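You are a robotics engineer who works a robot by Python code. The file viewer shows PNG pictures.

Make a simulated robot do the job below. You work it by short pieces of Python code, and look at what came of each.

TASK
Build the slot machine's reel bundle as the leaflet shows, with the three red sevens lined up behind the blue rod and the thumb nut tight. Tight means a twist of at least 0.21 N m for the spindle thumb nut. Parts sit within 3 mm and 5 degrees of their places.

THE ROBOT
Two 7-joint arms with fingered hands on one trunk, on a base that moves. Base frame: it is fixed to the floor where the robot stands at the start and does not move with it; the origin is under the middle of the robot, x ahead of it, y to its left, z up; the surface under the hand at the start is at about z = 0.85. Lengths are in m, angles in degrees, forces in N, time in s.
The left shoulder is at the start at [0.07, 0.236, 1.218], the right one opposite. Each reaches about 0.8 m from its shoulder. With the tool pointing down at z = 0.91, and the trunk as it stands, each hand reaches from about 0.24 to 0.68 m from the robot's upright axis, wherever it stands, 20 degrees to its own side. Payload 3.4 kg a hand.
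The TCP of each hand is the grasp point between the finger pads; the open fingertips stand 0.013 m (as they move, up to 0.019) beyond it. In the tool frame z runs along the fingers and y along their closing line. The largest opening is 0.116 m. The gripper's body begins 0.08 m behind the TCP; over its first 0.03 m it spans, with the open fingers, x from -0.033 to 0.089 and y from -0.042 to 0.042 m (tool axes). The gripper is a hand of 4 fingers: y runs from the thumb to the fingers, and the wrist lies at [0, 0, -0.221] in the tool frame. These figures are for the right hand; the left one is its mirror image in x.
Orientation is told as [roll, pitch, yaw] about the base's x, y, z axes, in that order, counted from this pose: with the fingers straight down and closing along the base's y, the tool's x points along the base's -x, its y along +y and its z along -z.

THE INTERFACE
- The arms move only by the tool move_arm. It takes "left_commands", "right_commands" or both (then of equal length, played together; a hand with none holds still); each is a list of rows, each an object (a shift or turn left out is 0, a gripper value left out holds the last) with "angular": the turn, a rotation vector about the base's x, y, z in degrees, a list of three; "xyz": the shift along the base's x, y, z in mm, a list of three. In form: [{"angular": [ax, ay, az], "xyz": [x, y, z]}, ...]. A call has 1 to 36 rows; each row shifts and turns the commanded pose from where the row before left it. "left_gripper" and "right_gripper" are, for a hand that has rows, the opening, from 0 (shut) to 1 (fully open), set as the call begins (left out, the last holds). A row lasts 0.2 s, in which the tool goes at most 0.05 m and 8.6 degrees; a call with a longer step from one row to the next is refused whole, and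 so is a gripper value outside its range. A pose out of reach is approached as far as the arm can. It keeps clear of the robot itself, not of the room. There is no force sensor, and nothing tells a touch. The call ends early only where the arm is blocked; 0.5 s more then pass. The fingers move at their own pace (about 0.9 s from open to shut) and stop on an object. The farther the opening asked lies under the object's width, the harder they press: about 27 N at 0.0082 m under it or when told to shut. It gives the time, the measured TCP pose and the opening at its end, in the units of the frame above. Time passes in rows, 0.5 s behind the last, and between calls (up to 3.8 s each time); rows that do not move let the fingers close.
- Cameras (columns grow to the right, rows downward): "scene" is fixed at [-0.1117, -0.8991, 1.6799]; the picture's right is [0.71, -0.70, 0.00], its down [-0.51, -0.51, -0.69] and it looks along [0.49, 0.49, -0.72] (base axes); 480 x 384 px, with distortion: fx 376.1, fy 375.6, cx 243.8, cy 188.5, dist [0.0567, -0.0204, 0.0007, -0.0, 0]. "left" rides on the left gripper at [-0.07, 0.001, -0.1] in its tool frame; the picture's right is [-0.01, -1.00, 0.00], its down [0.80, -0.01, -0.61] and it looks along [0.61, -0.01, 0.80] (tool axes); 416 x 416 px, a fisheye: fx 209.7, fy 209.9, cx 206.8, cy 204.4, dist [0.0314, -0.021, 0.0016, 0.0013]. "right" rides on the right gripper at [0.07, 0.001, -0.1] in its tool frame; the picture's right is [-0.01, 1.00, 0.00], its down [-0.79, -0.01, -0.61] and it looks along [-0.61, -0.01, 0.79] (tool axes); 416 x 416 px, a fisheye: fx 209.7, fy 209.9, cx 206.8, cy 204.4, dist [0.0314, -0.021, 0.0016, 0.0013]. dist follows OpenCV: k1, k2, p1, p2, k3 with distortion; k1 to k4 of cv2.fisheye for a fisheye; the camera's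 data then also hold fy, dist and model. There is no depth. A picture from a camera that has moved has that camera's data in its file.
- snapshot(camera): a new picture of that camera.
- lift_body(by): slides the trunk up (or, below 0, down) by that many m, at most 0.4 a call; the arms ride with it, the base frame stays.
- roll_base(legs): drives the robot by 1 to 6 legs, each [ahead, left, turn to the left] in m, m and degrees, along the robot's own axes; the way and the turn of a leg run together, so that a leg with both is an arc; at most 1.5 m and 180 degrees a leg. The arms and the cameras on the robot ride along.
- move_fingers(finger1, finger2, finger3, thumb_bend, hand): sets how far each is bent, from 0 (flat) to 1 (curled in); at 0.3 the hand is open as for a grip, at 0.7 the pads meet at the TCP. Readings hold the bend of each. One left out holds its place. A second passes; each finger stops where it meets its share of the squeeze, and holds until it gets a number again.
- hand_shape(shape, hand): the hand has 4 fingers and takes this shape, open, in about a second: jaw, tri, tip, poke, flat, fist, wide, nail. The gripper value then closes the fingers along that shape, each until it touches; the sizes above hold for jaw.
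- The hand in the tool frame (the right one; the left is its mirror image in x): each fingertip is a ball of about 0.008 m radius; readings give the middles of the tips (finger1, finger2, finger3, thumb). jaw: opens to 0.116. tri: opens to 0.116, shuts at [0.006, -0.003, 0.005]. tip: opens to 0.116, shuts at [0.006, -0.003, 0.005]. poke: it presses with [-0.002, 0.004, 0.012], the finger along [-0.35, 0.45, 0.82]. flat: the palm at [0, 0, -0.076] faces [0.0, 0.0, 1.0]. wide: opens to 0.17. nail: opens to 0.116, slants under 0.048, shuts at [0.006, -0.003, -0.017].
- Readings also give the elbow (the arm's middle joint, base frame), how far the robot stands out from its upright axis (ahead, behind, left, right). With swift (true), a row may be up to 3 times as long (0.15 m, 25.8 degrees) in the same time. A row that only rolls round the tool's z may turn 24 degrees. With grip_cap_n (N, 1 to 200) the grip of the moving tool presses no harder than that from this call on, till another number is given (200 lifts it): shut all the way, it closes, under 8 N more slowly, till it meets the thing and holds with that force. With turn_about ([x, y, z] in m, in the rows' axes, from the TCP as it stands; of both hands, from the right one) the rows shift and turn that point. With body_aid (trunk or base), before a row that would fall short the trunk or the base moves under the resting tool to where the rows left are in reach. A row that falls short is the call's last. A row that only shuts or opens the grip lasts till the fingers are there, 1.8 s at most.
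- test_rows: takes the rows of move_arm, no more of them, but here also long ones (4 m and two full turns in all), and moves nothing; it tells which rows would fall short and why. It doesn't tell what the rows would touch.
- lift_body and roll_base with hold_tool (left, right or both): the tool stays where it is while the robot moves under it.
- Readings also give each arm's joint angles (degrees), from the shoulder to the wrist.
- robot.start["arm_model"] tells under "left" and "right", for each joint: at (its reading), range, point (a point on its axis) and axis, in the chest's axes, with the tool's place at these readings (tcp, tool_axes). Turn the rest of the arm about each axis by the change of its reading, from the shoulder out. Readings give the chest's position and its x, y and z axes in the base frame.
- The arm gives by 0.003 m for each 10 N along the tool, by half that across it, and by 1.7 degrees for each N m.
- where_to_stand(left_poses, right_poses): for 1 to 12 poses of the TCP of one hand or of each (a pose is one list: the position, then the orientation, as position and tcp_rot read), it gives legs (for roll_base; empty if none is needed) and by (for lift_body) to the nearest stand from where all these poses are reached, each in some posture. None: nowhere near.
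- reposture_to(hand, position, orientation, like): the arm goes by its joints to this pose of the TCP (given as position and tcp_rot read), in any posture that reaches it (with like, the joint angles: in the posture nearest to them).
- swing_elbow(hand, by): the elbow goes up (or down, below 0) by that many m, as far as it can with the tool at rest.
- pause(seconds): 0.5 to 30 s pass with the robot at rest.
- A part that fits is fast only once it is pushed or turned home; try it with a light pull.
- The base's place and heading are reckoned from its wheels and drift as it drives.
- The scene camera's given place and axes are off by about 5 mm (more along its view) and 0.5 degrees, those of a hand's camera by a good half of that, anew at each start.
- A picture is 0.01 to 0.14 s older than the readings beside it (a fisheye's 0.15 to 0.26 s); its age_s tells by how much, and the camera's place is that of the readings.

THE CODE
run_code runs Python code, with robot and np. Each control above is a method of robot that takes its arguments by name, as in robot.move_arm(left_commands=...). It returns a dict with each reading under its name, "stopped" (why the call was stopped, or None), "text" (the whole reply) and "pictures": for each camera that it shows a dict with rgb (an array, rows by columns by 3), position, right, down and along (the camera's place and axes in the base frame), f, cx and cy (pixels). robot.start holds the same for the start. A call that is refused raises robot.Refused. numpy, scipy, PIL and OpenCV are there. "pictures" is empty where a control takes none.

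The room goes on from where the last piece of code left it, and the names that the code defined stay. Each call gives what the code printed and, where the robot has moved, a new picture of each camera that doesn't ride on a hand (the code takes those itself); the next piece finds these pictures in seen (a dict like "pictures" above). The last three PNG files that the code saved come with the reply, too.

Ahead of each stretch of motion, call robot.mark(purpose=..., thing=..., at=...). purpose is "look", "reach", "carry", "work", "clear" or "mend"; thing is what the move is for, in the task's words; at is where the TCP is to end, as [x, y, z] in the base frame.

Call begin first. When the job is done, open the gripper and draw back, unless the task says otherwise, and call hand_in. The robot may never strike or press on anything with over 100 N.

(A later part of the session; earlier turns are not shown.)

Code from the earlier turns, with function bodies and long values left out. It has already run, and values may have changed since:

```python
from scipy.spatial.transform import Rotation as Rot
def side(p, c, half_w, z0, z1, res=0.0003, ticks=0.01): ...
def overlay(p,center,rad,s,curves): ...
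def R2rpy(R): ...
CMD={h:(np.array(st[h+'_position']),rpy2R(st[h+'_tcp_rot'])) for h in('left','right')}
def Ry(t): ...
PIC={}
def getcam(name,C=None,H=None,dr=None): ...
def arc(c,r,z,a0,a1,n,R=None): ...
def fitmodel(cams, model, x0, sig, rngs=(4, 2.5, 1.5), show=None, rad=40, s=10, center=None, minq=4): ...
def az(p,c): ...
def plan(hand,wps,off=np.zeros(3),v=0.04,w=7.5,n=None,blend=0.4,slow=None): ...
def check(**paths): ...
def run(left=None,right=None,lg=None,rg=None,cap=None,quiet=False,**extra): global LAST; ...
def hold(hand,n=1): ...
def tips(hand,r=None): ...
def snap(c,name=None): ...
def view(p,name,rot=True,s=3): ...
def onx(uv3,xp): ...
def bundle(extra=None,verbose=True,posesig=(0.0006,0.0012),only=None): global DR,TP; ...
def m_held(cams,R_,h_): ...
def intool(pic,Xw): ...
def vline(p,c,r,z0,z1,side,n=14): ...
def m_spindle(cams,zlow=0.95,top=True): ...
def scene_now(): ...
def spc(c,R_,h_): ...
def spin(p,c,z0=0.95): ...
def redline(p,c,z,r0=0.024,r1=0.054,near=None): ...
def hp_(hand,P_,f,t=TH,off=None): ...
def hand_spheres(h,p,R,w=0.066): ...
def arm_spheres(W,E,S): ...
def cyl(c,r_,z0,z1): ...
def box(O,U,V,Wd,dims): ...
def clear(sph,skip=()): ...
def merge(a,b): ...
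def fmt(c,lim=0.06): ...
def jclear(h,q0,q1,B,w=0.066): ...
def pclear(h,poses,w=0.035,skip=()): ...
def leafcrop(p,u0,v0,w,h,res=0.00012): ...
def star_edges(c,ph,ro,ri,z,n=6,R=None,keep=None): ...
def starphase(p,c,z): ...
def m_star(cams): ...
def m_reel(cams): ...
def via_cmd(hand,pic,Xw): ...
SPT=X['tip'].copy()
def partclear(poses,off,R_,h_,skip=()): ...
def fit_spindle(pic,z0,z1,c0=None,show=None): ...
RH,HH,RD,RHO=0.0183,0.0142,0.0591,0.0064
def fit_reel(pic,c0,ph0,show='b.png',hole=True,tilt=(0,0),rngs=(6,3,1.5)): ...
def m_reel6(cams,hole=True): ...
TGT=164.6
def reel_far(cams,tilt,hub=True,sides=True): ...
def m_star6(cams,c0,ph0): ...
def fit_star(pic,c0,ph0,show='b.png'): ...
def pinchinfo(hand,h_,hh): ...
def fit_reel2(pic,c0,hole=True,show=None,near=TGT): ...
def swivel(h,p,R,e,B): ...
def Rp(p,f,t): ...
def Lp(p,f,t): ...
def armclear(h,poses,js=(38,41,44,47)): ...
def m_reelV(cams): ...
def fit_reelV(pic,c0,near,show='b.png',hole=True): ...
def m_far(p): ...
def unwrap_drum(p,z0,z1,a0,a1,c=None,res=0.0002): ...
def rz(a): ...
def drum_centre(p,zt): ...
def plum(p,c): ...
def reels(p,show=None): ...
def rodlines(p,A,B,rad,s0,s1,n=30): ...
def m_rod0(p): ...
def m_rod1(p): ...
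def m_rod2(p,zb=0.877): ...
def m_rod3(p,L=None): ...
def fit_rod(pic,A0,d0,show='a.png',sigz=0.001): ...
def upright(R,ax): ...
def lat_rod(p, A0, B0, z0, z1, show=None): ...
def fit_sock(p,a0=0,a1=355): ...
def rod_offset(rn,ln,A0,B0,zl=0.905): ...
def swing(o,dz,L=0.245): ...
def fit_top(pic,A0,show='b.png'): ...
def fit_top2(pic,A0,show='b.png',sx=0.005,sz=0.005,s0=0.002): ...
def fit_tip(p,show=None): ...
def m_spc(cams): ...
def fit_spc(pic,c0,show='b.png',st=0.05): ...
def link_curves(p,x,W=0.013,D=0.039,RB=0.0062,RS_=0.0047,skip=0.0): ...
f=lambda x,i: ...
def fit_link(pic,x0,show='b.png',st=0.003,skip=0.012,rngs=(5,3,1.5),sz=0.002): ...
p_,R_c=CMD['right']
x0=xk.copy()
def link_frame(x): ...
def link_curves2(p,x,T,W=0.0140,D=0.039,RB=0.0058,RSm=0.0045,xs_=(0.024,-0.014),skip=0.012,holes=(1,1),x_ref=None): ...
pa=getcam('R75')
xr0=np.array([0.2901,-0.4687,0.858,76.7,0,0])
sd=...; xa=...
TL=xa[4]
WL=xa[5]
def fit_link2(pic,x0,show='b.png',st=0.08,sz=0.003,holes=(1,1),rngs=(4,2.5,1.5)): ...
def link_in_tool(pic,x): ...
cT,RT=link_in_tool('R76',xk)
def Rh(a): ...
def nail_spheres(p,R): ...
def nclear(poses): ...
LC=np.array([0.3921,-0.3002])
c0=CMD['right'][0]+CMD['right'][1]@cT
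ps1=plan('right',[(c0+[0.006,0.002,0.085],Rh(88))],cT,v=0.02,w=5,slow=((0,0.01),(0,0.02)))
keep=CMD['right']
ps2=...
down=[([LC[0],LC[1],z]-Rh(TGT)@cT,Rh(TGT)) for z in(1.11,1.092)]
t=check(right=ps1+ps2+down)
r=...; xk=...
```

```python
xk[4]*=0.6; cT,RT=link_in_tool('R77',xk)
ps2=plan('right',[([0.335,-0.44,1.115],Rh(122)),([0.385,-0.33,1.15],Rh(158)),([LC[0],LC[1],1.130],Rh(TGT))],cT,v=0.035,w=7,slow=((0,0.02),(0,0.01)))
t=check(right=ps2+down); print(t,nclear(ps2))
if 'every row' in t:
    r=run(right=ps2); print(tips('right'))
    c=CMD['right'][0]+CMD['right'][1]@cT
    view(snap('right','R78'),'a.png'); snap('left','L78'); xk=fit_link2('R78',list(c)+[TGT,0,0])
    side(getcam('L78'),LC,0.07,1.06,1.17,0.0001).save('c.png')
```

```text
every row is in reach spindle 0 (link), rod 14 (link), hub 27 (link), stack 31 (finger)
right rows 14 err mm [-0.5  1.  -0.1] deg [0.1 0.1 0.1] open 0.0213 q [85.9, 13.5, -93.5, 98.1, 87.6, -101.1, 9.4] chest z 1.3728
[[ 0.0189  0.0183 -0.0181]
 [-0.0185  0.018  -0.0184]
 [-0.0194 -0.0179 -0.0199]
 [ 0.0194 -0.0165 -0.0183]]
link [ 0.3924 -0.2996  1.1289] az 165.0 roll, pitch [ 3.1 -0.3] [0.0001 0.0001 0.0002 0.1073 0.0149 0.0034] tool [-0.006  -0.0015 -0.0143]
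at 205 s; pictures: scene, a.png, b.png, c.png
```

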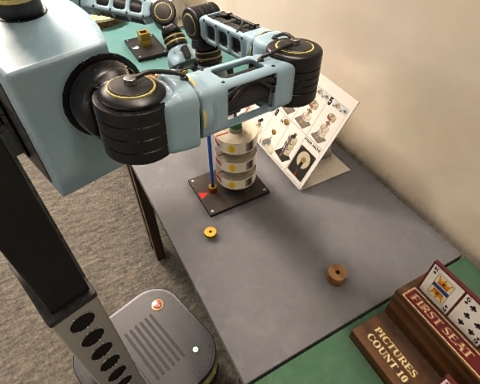

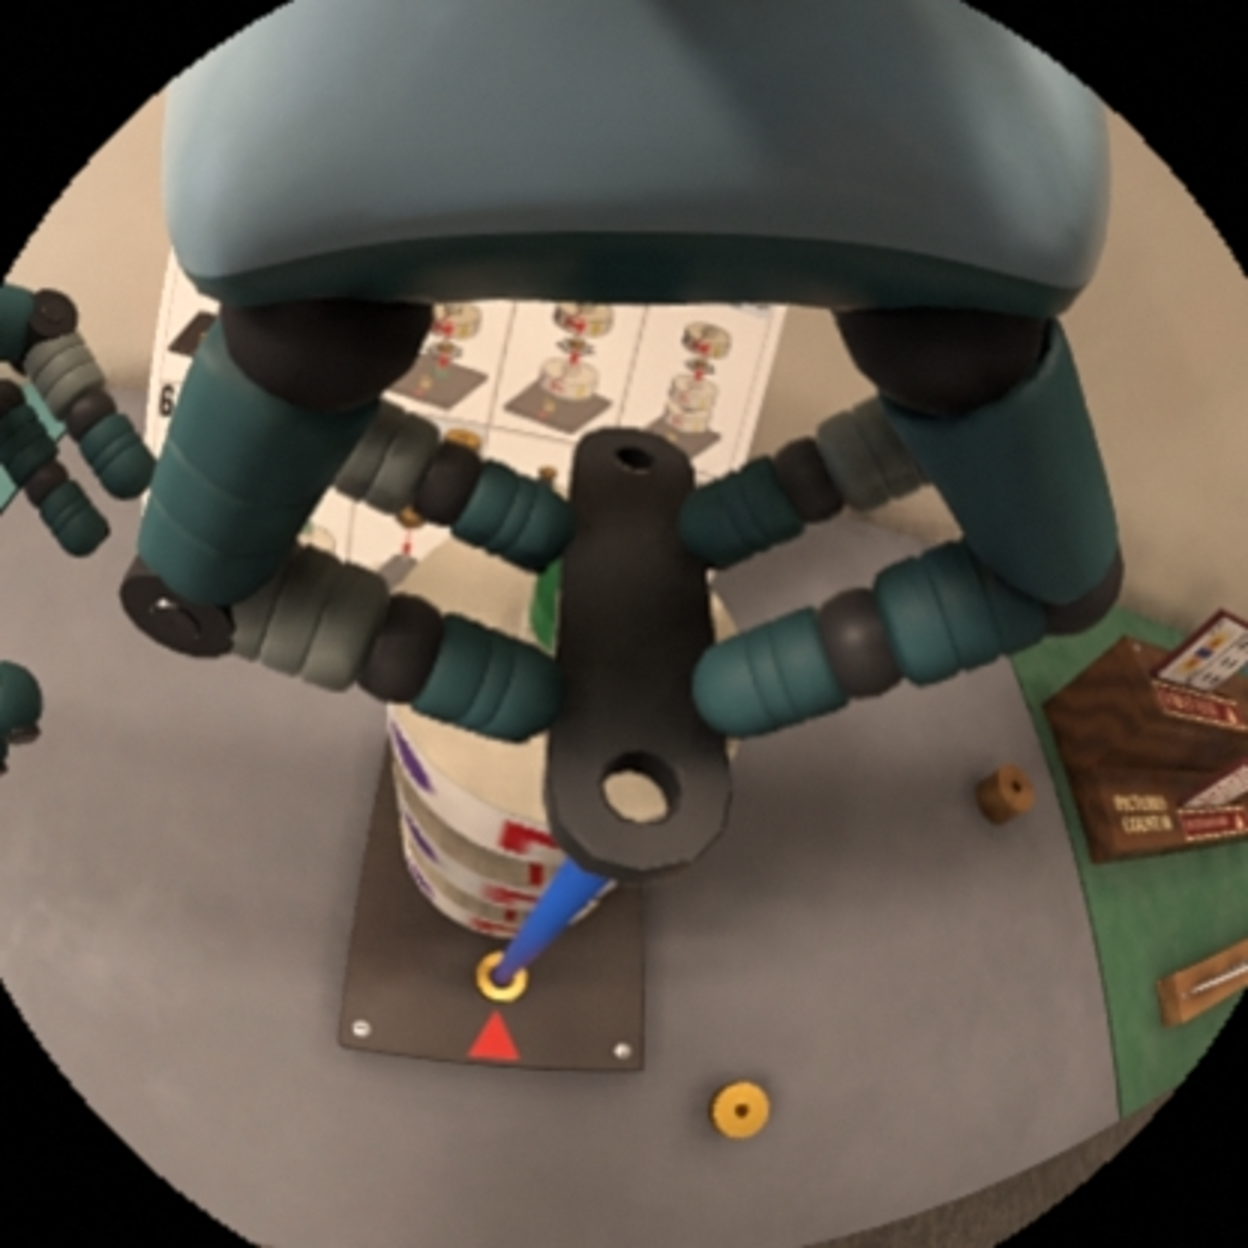

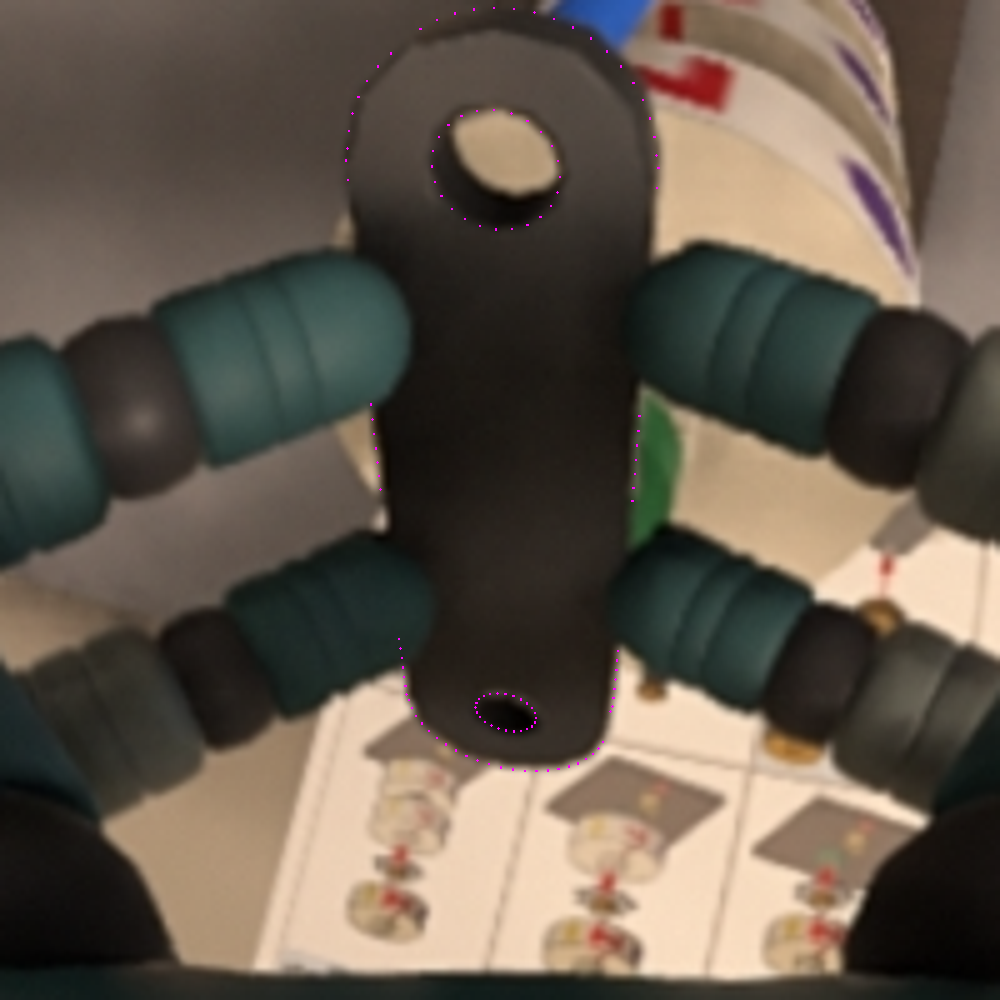

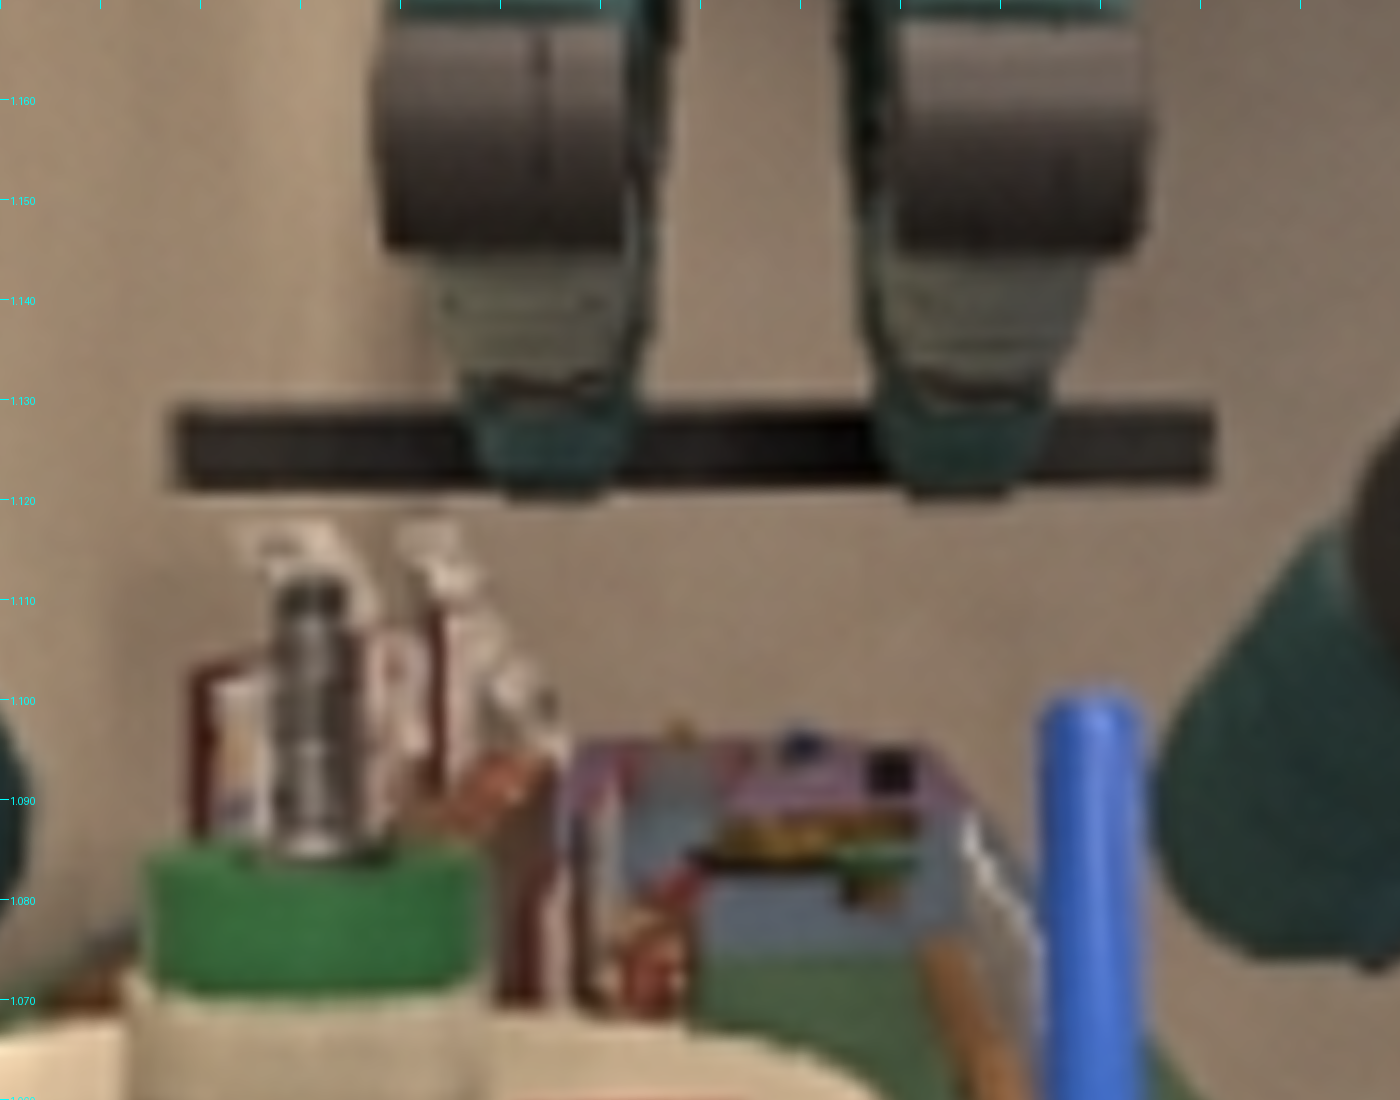

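```python
R78=getcam('R78'); a0=az(R78,SPT); print(a0,R78['position'])
def f(x,i):
    c=[x[0],x[1],0]
    return [arc(c,0.0172,1.0835,55,120,16),arc(c,RD,1.0575,110,160,20),arc(c,RD,1.0575,20,45,8),arc(c,RD,0.991,115,160,14),arc(c,RD,1.022,115,160,14)]
x,sd,ims=fitmodel([R78],f,[0.4297,-0.3105],[.003,.003],rngs=(3,2,1.5),rad=90,s=6,show='a.png',minq=2); print('spindle',x,sd)
P_a,P_b,t,sd=lat_rod(R78,[0.3545,-0.2898,1.099],[0.354,-0.2898,0.884],0.90,1.06,'b.png'); print(P_a,P_b,t,sd)
c,Rt=link_frame(xk); print('holes',c-Rt[:,0]*0.039,c+Rt[:,0]*0.039)
s_,im=fit_sock(R78,-130,130); print(s_)
```

```text
152.10023539407717 [ 0.3245 -0.2554  1.211 ]
spindle [ 0.429  -0.3113] [0.0001 0.0001]
[ 0.353  -0.2907  0.9   ] [ 0.3536 -0.2905  1.06  ] [-0.7587 -0.6514  0.    ] [0.0001 0.0001 0.0001]
holes [ 0.4301 -0.3097  1.1288] [ 0.3547 -0.2895  1.1291]
[ 0.3527 -0.2907  0.0123]
at 205 s; pictures: a.png, b.png
```

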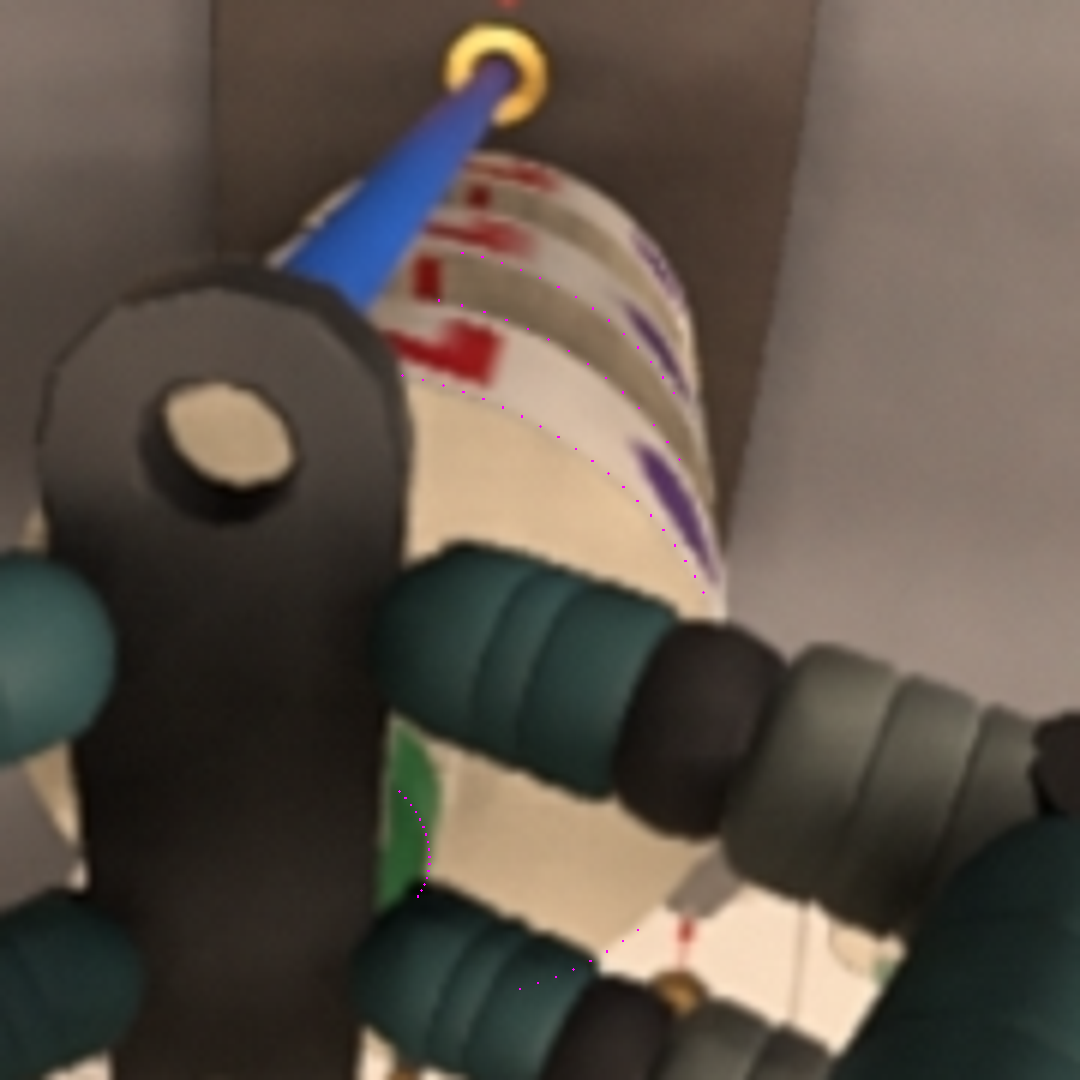

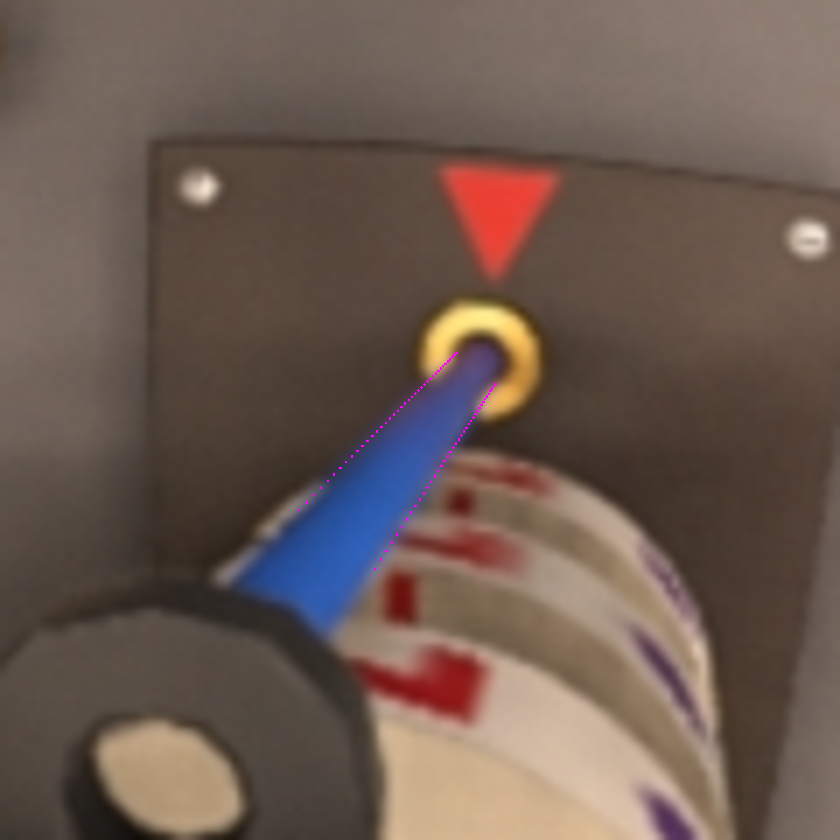

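```python
cT=intool('R78',xk[:3]); cur=CMD['right'][0]+CMD['right'][1]@cT; u=np.array([np.cos(np.radians(165)),np.sin(np.radians(165)),0])
RS=rz(-0.5)@Rot.from_rotvec(-1.5*u,degrees=True).as_matrix()@CMD['right'][1]; aim=cur+[-0.0012,-0.0013,0]
ps=[(aim+[0,0,-dz]-RS@cT,RS) for dz in(0.003,0.006,0.009,0.012,0.015,0.018)]
r=run(right=ps); print(tips('right'))
c=CMD['right'][0]+CMD['right'][1]@cT
view(snap('right','R79'),'a.png'); snap('left','L79'); xk=fit_link2('R79',list(c)+[TGT,0.02,0],holes=(1,0))
side(getcam('L79'),LC,0.07,1.06,1.17,0.0001).save('c.png')
```

```text
right rows 6 err mm [ 0.2  1.7 -0.6] deg [0.2 0.2 0.3] open 0.0193 q [85.4, 14.6, -95.5, 99.0, 86.4, -97.6, 9.7] chest z 1.3718
[[ 0.02    0.014  -0.0213]
 [-0.0192  0.0168 -0.0186]
 [-0.0184 -0.0182 -0.018 ]
 [ 0.0184 -0.0153 -0.0184]]
link [ 0.391  -0.3015  1.1129] az 166.0 roll, pitch [-5.5  0.3] [0.0001 0.0001 0.0003 0.1674 0.0144 0.0039] tool [-0.0057 -0.0031 -0.0164]
at 209 s; pictures: scene, a.png, b.png, c.png
```

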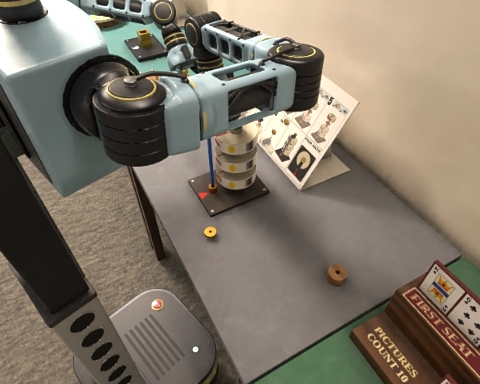

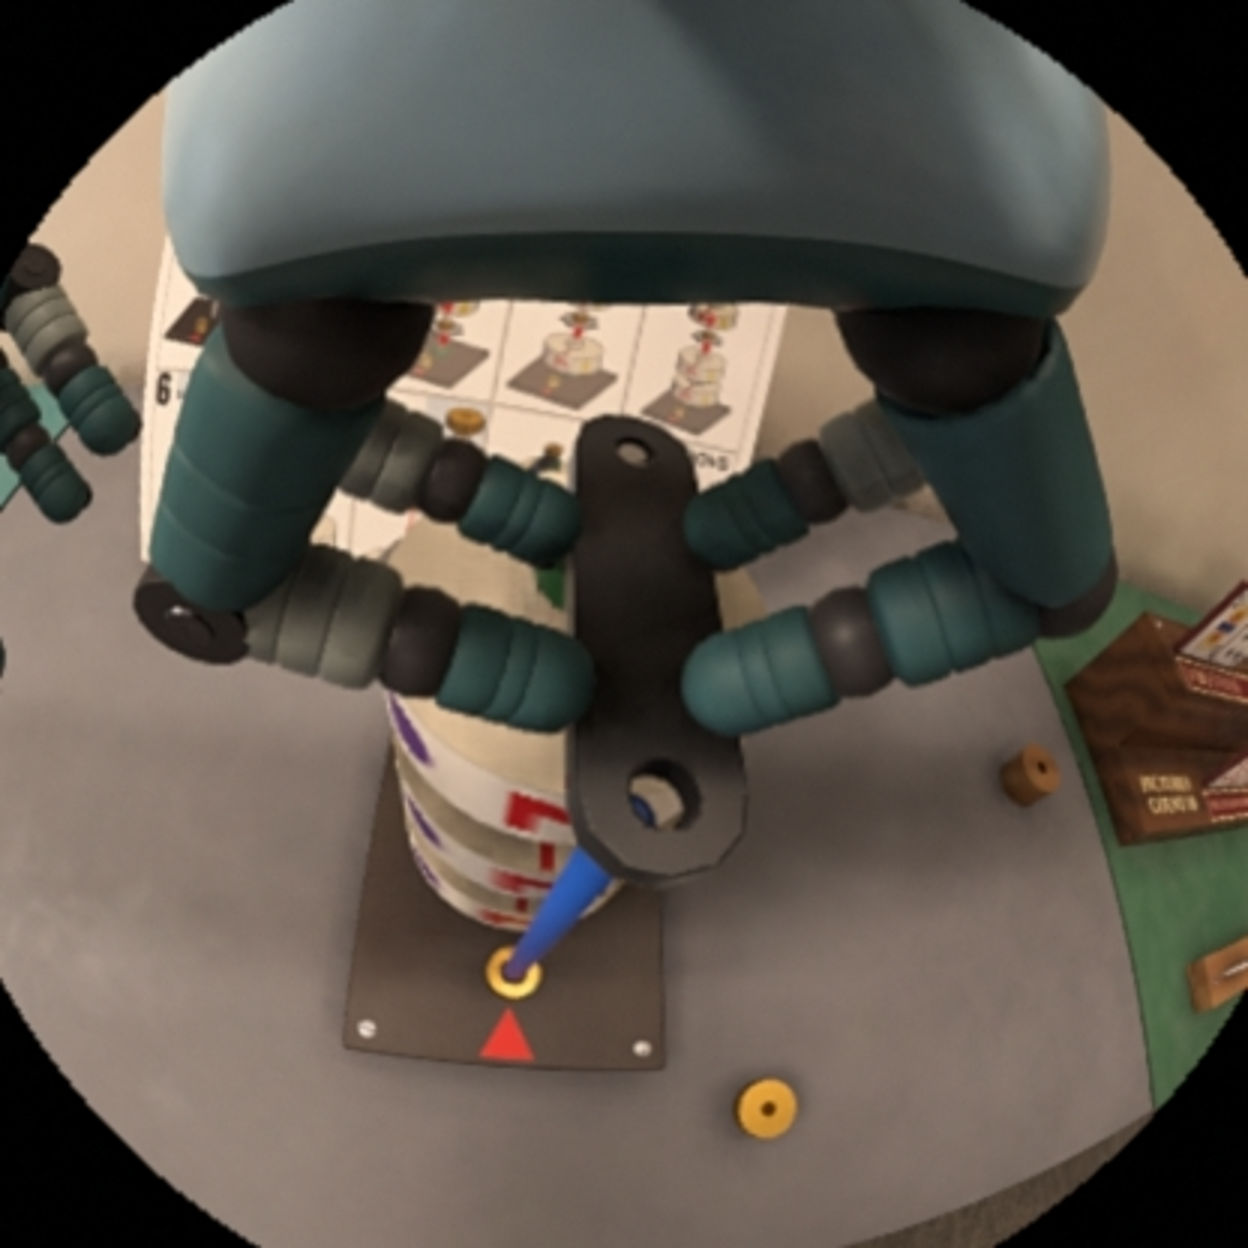

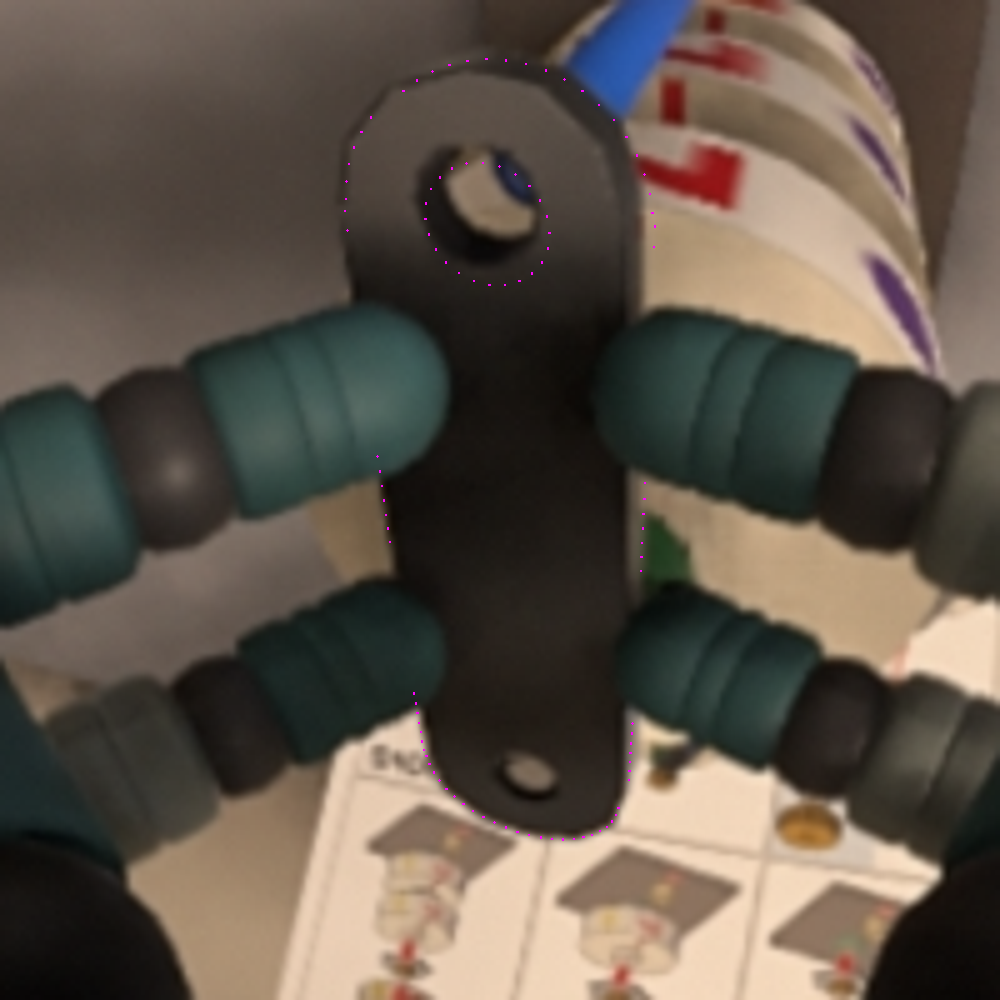

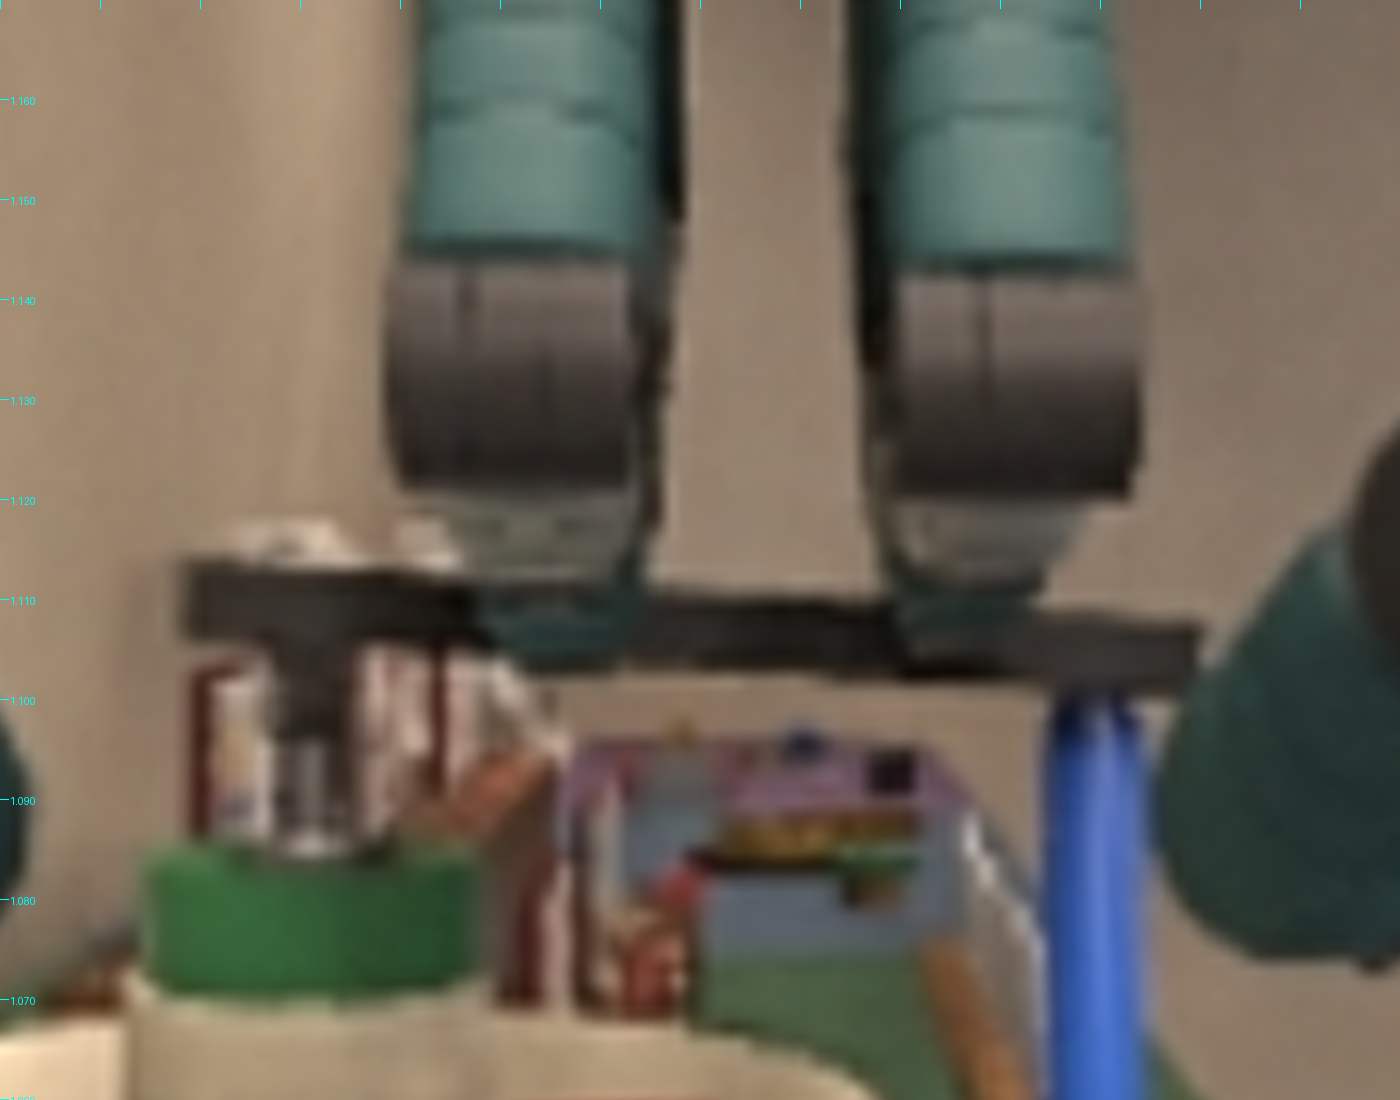

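```python
snap('right','R80'); snap('left','L80'); R80=getcam('R80')
x0=np.array([0.3912,-0.3025,1.1105,167.0,-0.05,0.05])
xk=fit_link2('R80',x0,holes=(1,0),rngs=(5,4,3,2,1.5),show=None)
c,Rt=link_frame(xk); hb=c+Rt[:,0]*0.039; print('holes',c-Rt[:,0]*0.039,hb)
P_a,P_b,t,sd=lat_rod(R80,[0.3545,-0.2898,1.099],[0.354,-0.2898,0.884],0.90,1.06,None); print(P_a,P_b,t)
rt=P_a+(P_b-P_a)*(1.099-0.9)/0.16; print('rod top',rt,'offset along t',(hb-rt)@t)
tt=np.radians(np.linspace(0,350,40)); ring=lambda r_,z:np.stack([0.039+r_*np.cos(tt),r_*np.sin(tt),0*tt+z],1)@Rt.T+c
overlay(R80,hb,36,14,[ring(0.0058,0),ring(0.0058,-0.008),arc(rt,0.0037,0,0,350,30),arc(rt,0.005,-0.003,0,350,30)]).save('a.png')
overlay(R80,c,100,5,link_curves2(R80,xk,TL,WL)).save('b.png')
side(getcam('L80'),LC,0.07,1.06,1.17,0.0001).save('c.png')
```

```text
link [ 0.3903 -0.3023  1.1113] az 166.9 roll, pitch [-7.7  2.4] [0.0002 0.0001 0.0003 0.1385 0.0137 0.0043] tool [-0.0052 -0.0037 -0.0146]
holes [ 0.4282 -0.3113  1.1129] [ 0.3524 -0.2934  1.1096]
[ 0.3539 -0.2899  0.9   ] [ 0.3534 -0.2908  1.06  ] [-0.7184 -0.6957  0.    ]
rod top [ 0.3533 -0.291   1.099 ] offset along t 0.0023128092188145115
at 212 s; pictures: a.png, b.png, c.png
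```

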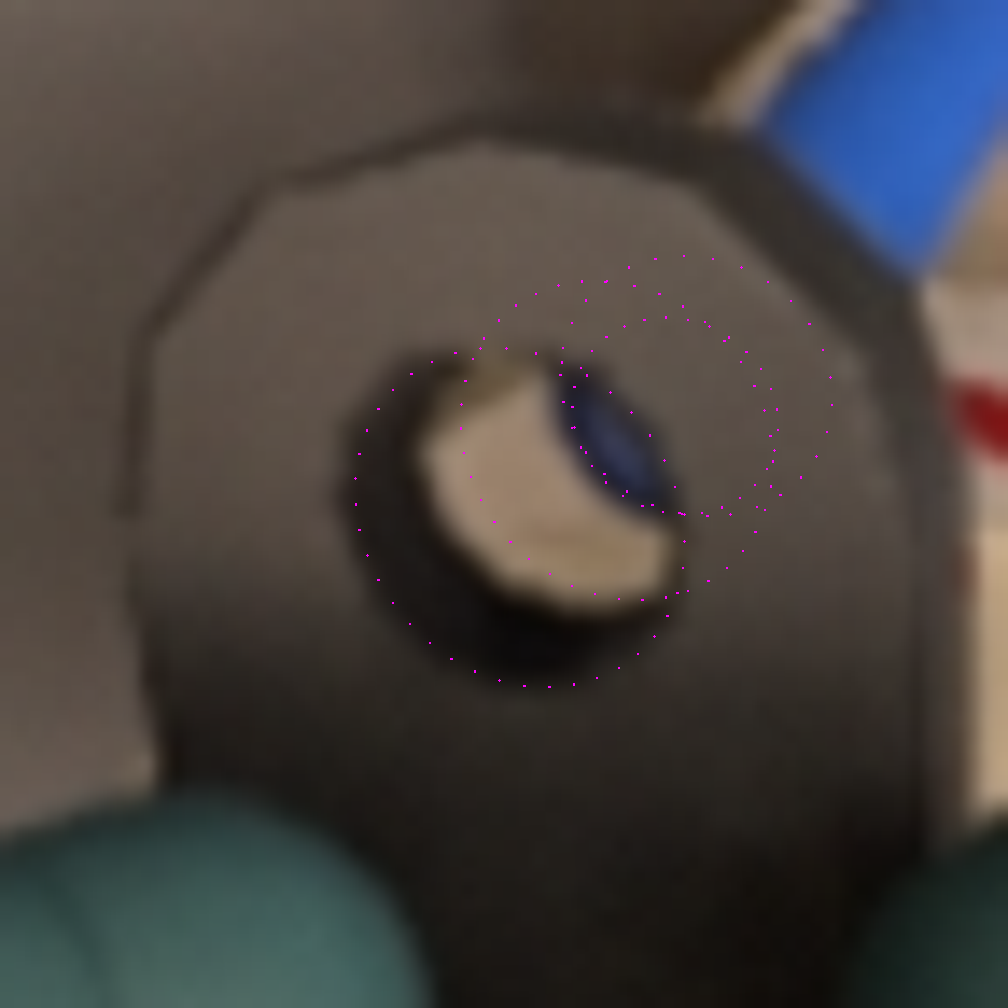

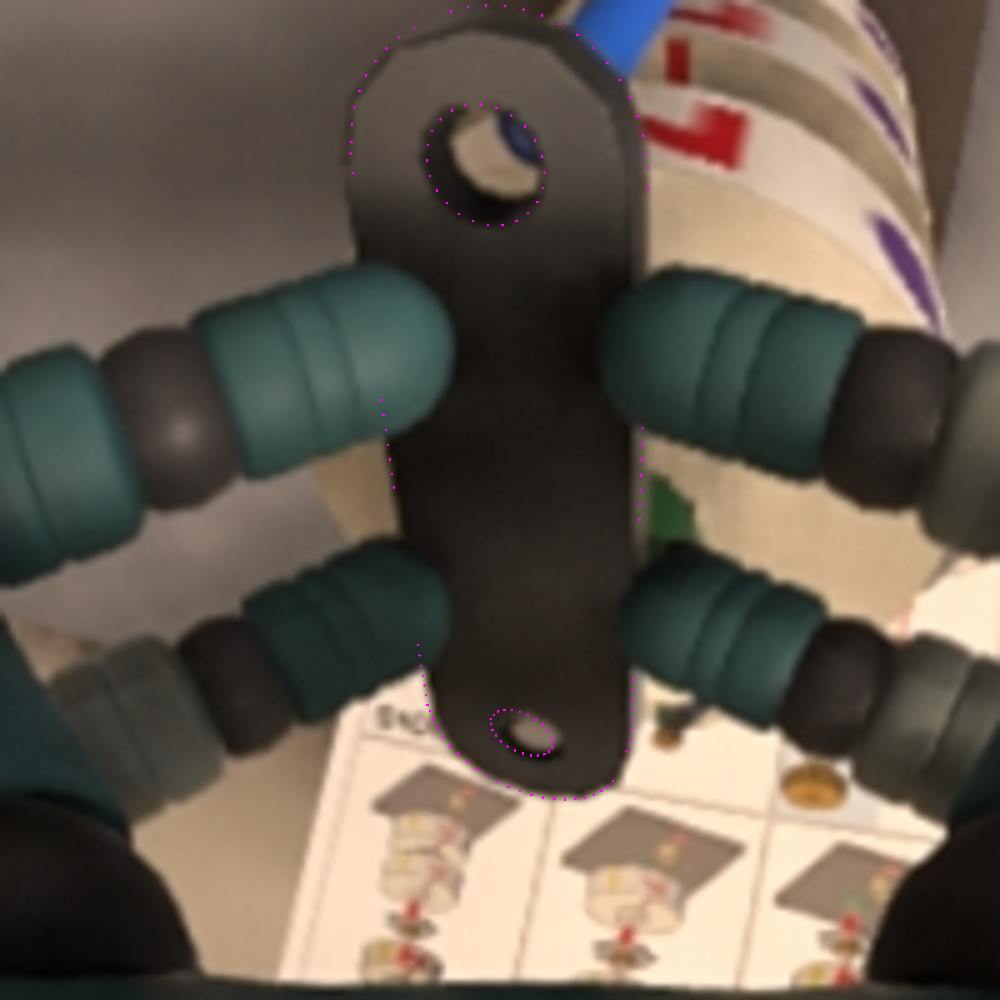

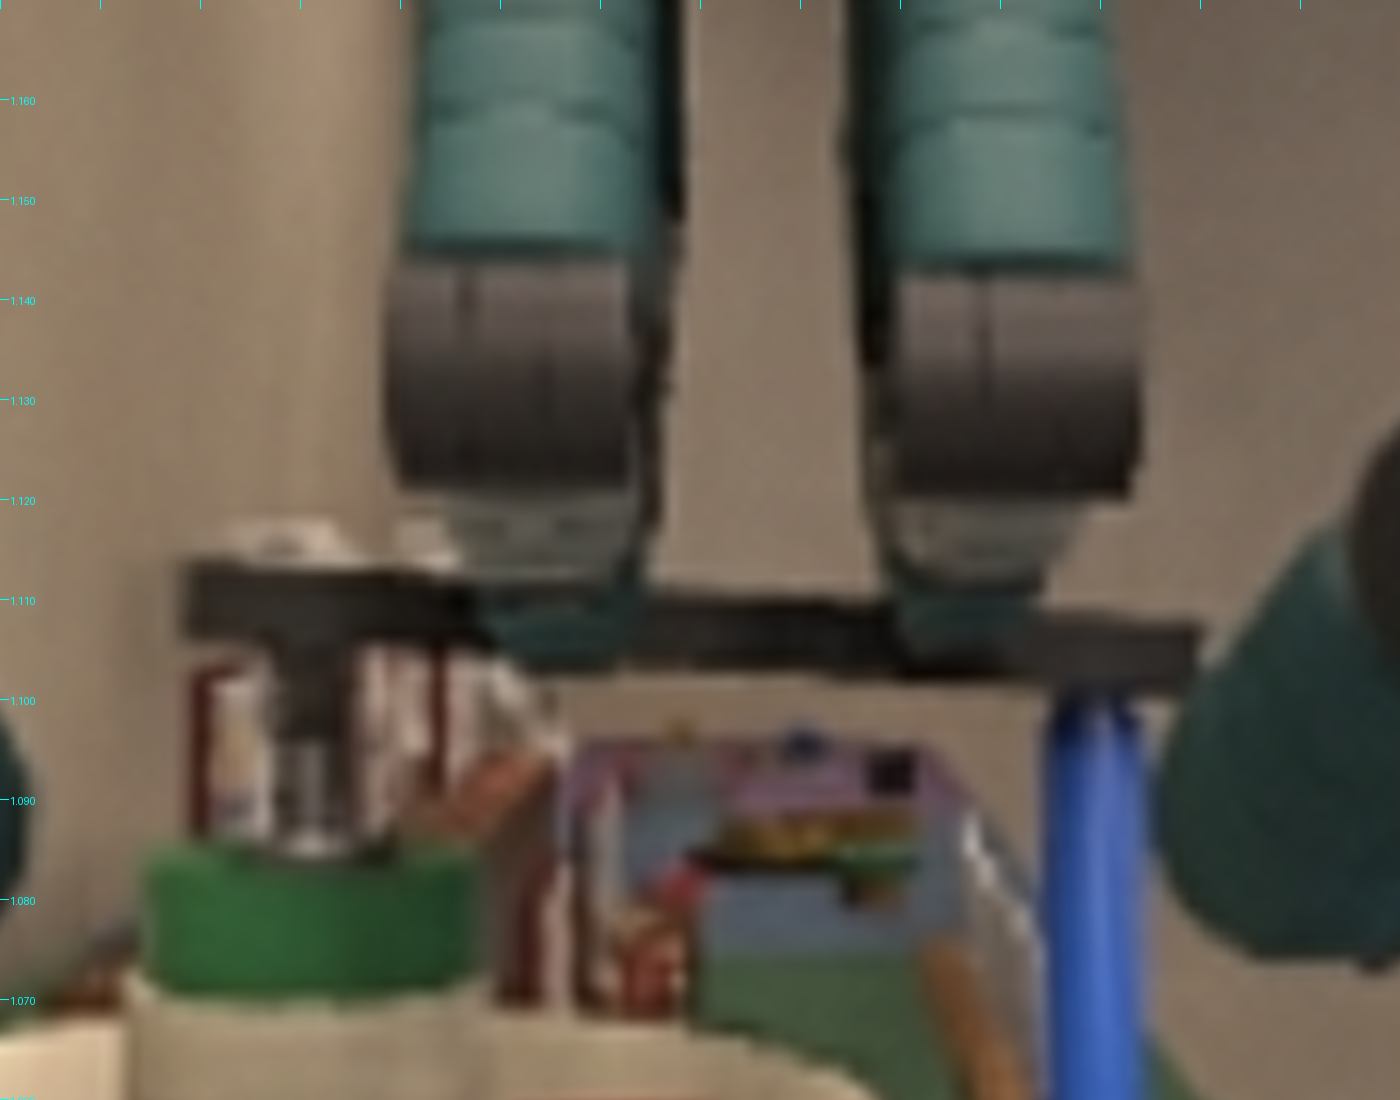

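```python
hs=c-Rt[:,0]*0.039; sT=intool('R80',hs); cur=CMD['right'][0]+CMD['right'][1]@sT
u=np.array([np.cos(np.radians(165)),np.sin(np.radians(165)),0]); v=np.cross([0,0,1],u)
RS=rz(-1.3)@Rot.from_rotvec(2.0*u-2.0*v,degrees=True).as_matrix()@CMD['right'][1]
ps=[(cur+[0,0,-dz]-RS@sT,RS) for dz in(0.001,0.003,0.006,0.009,0.012)]
r=run(right=ps); print(tips('right'))
view(snap('right','R81'),'a.png'); snap('left','L81')
side(getcam('L81'),LC,0.07,1.06,1.17,0.0001).save('c.png')
```

```text
right rows 5 err mm [-0.9  1.3  4.6] deg [-0.2  0.4  0.2] open 0.0174 q [84.2, 12.7, -95.7, 94.8, 88.0, -99.0, 8.6] chest z 1.3718
[[ 0.019   0.0133 -0.0199]
 [-0.0196  0.0155 -0.0181]
 [-0.0194 -0.0145 -0.0199]
 [ 0.0193 -0.0154 -0.0201]]
at 215 s; pictures: scene, a.png, c.png
```

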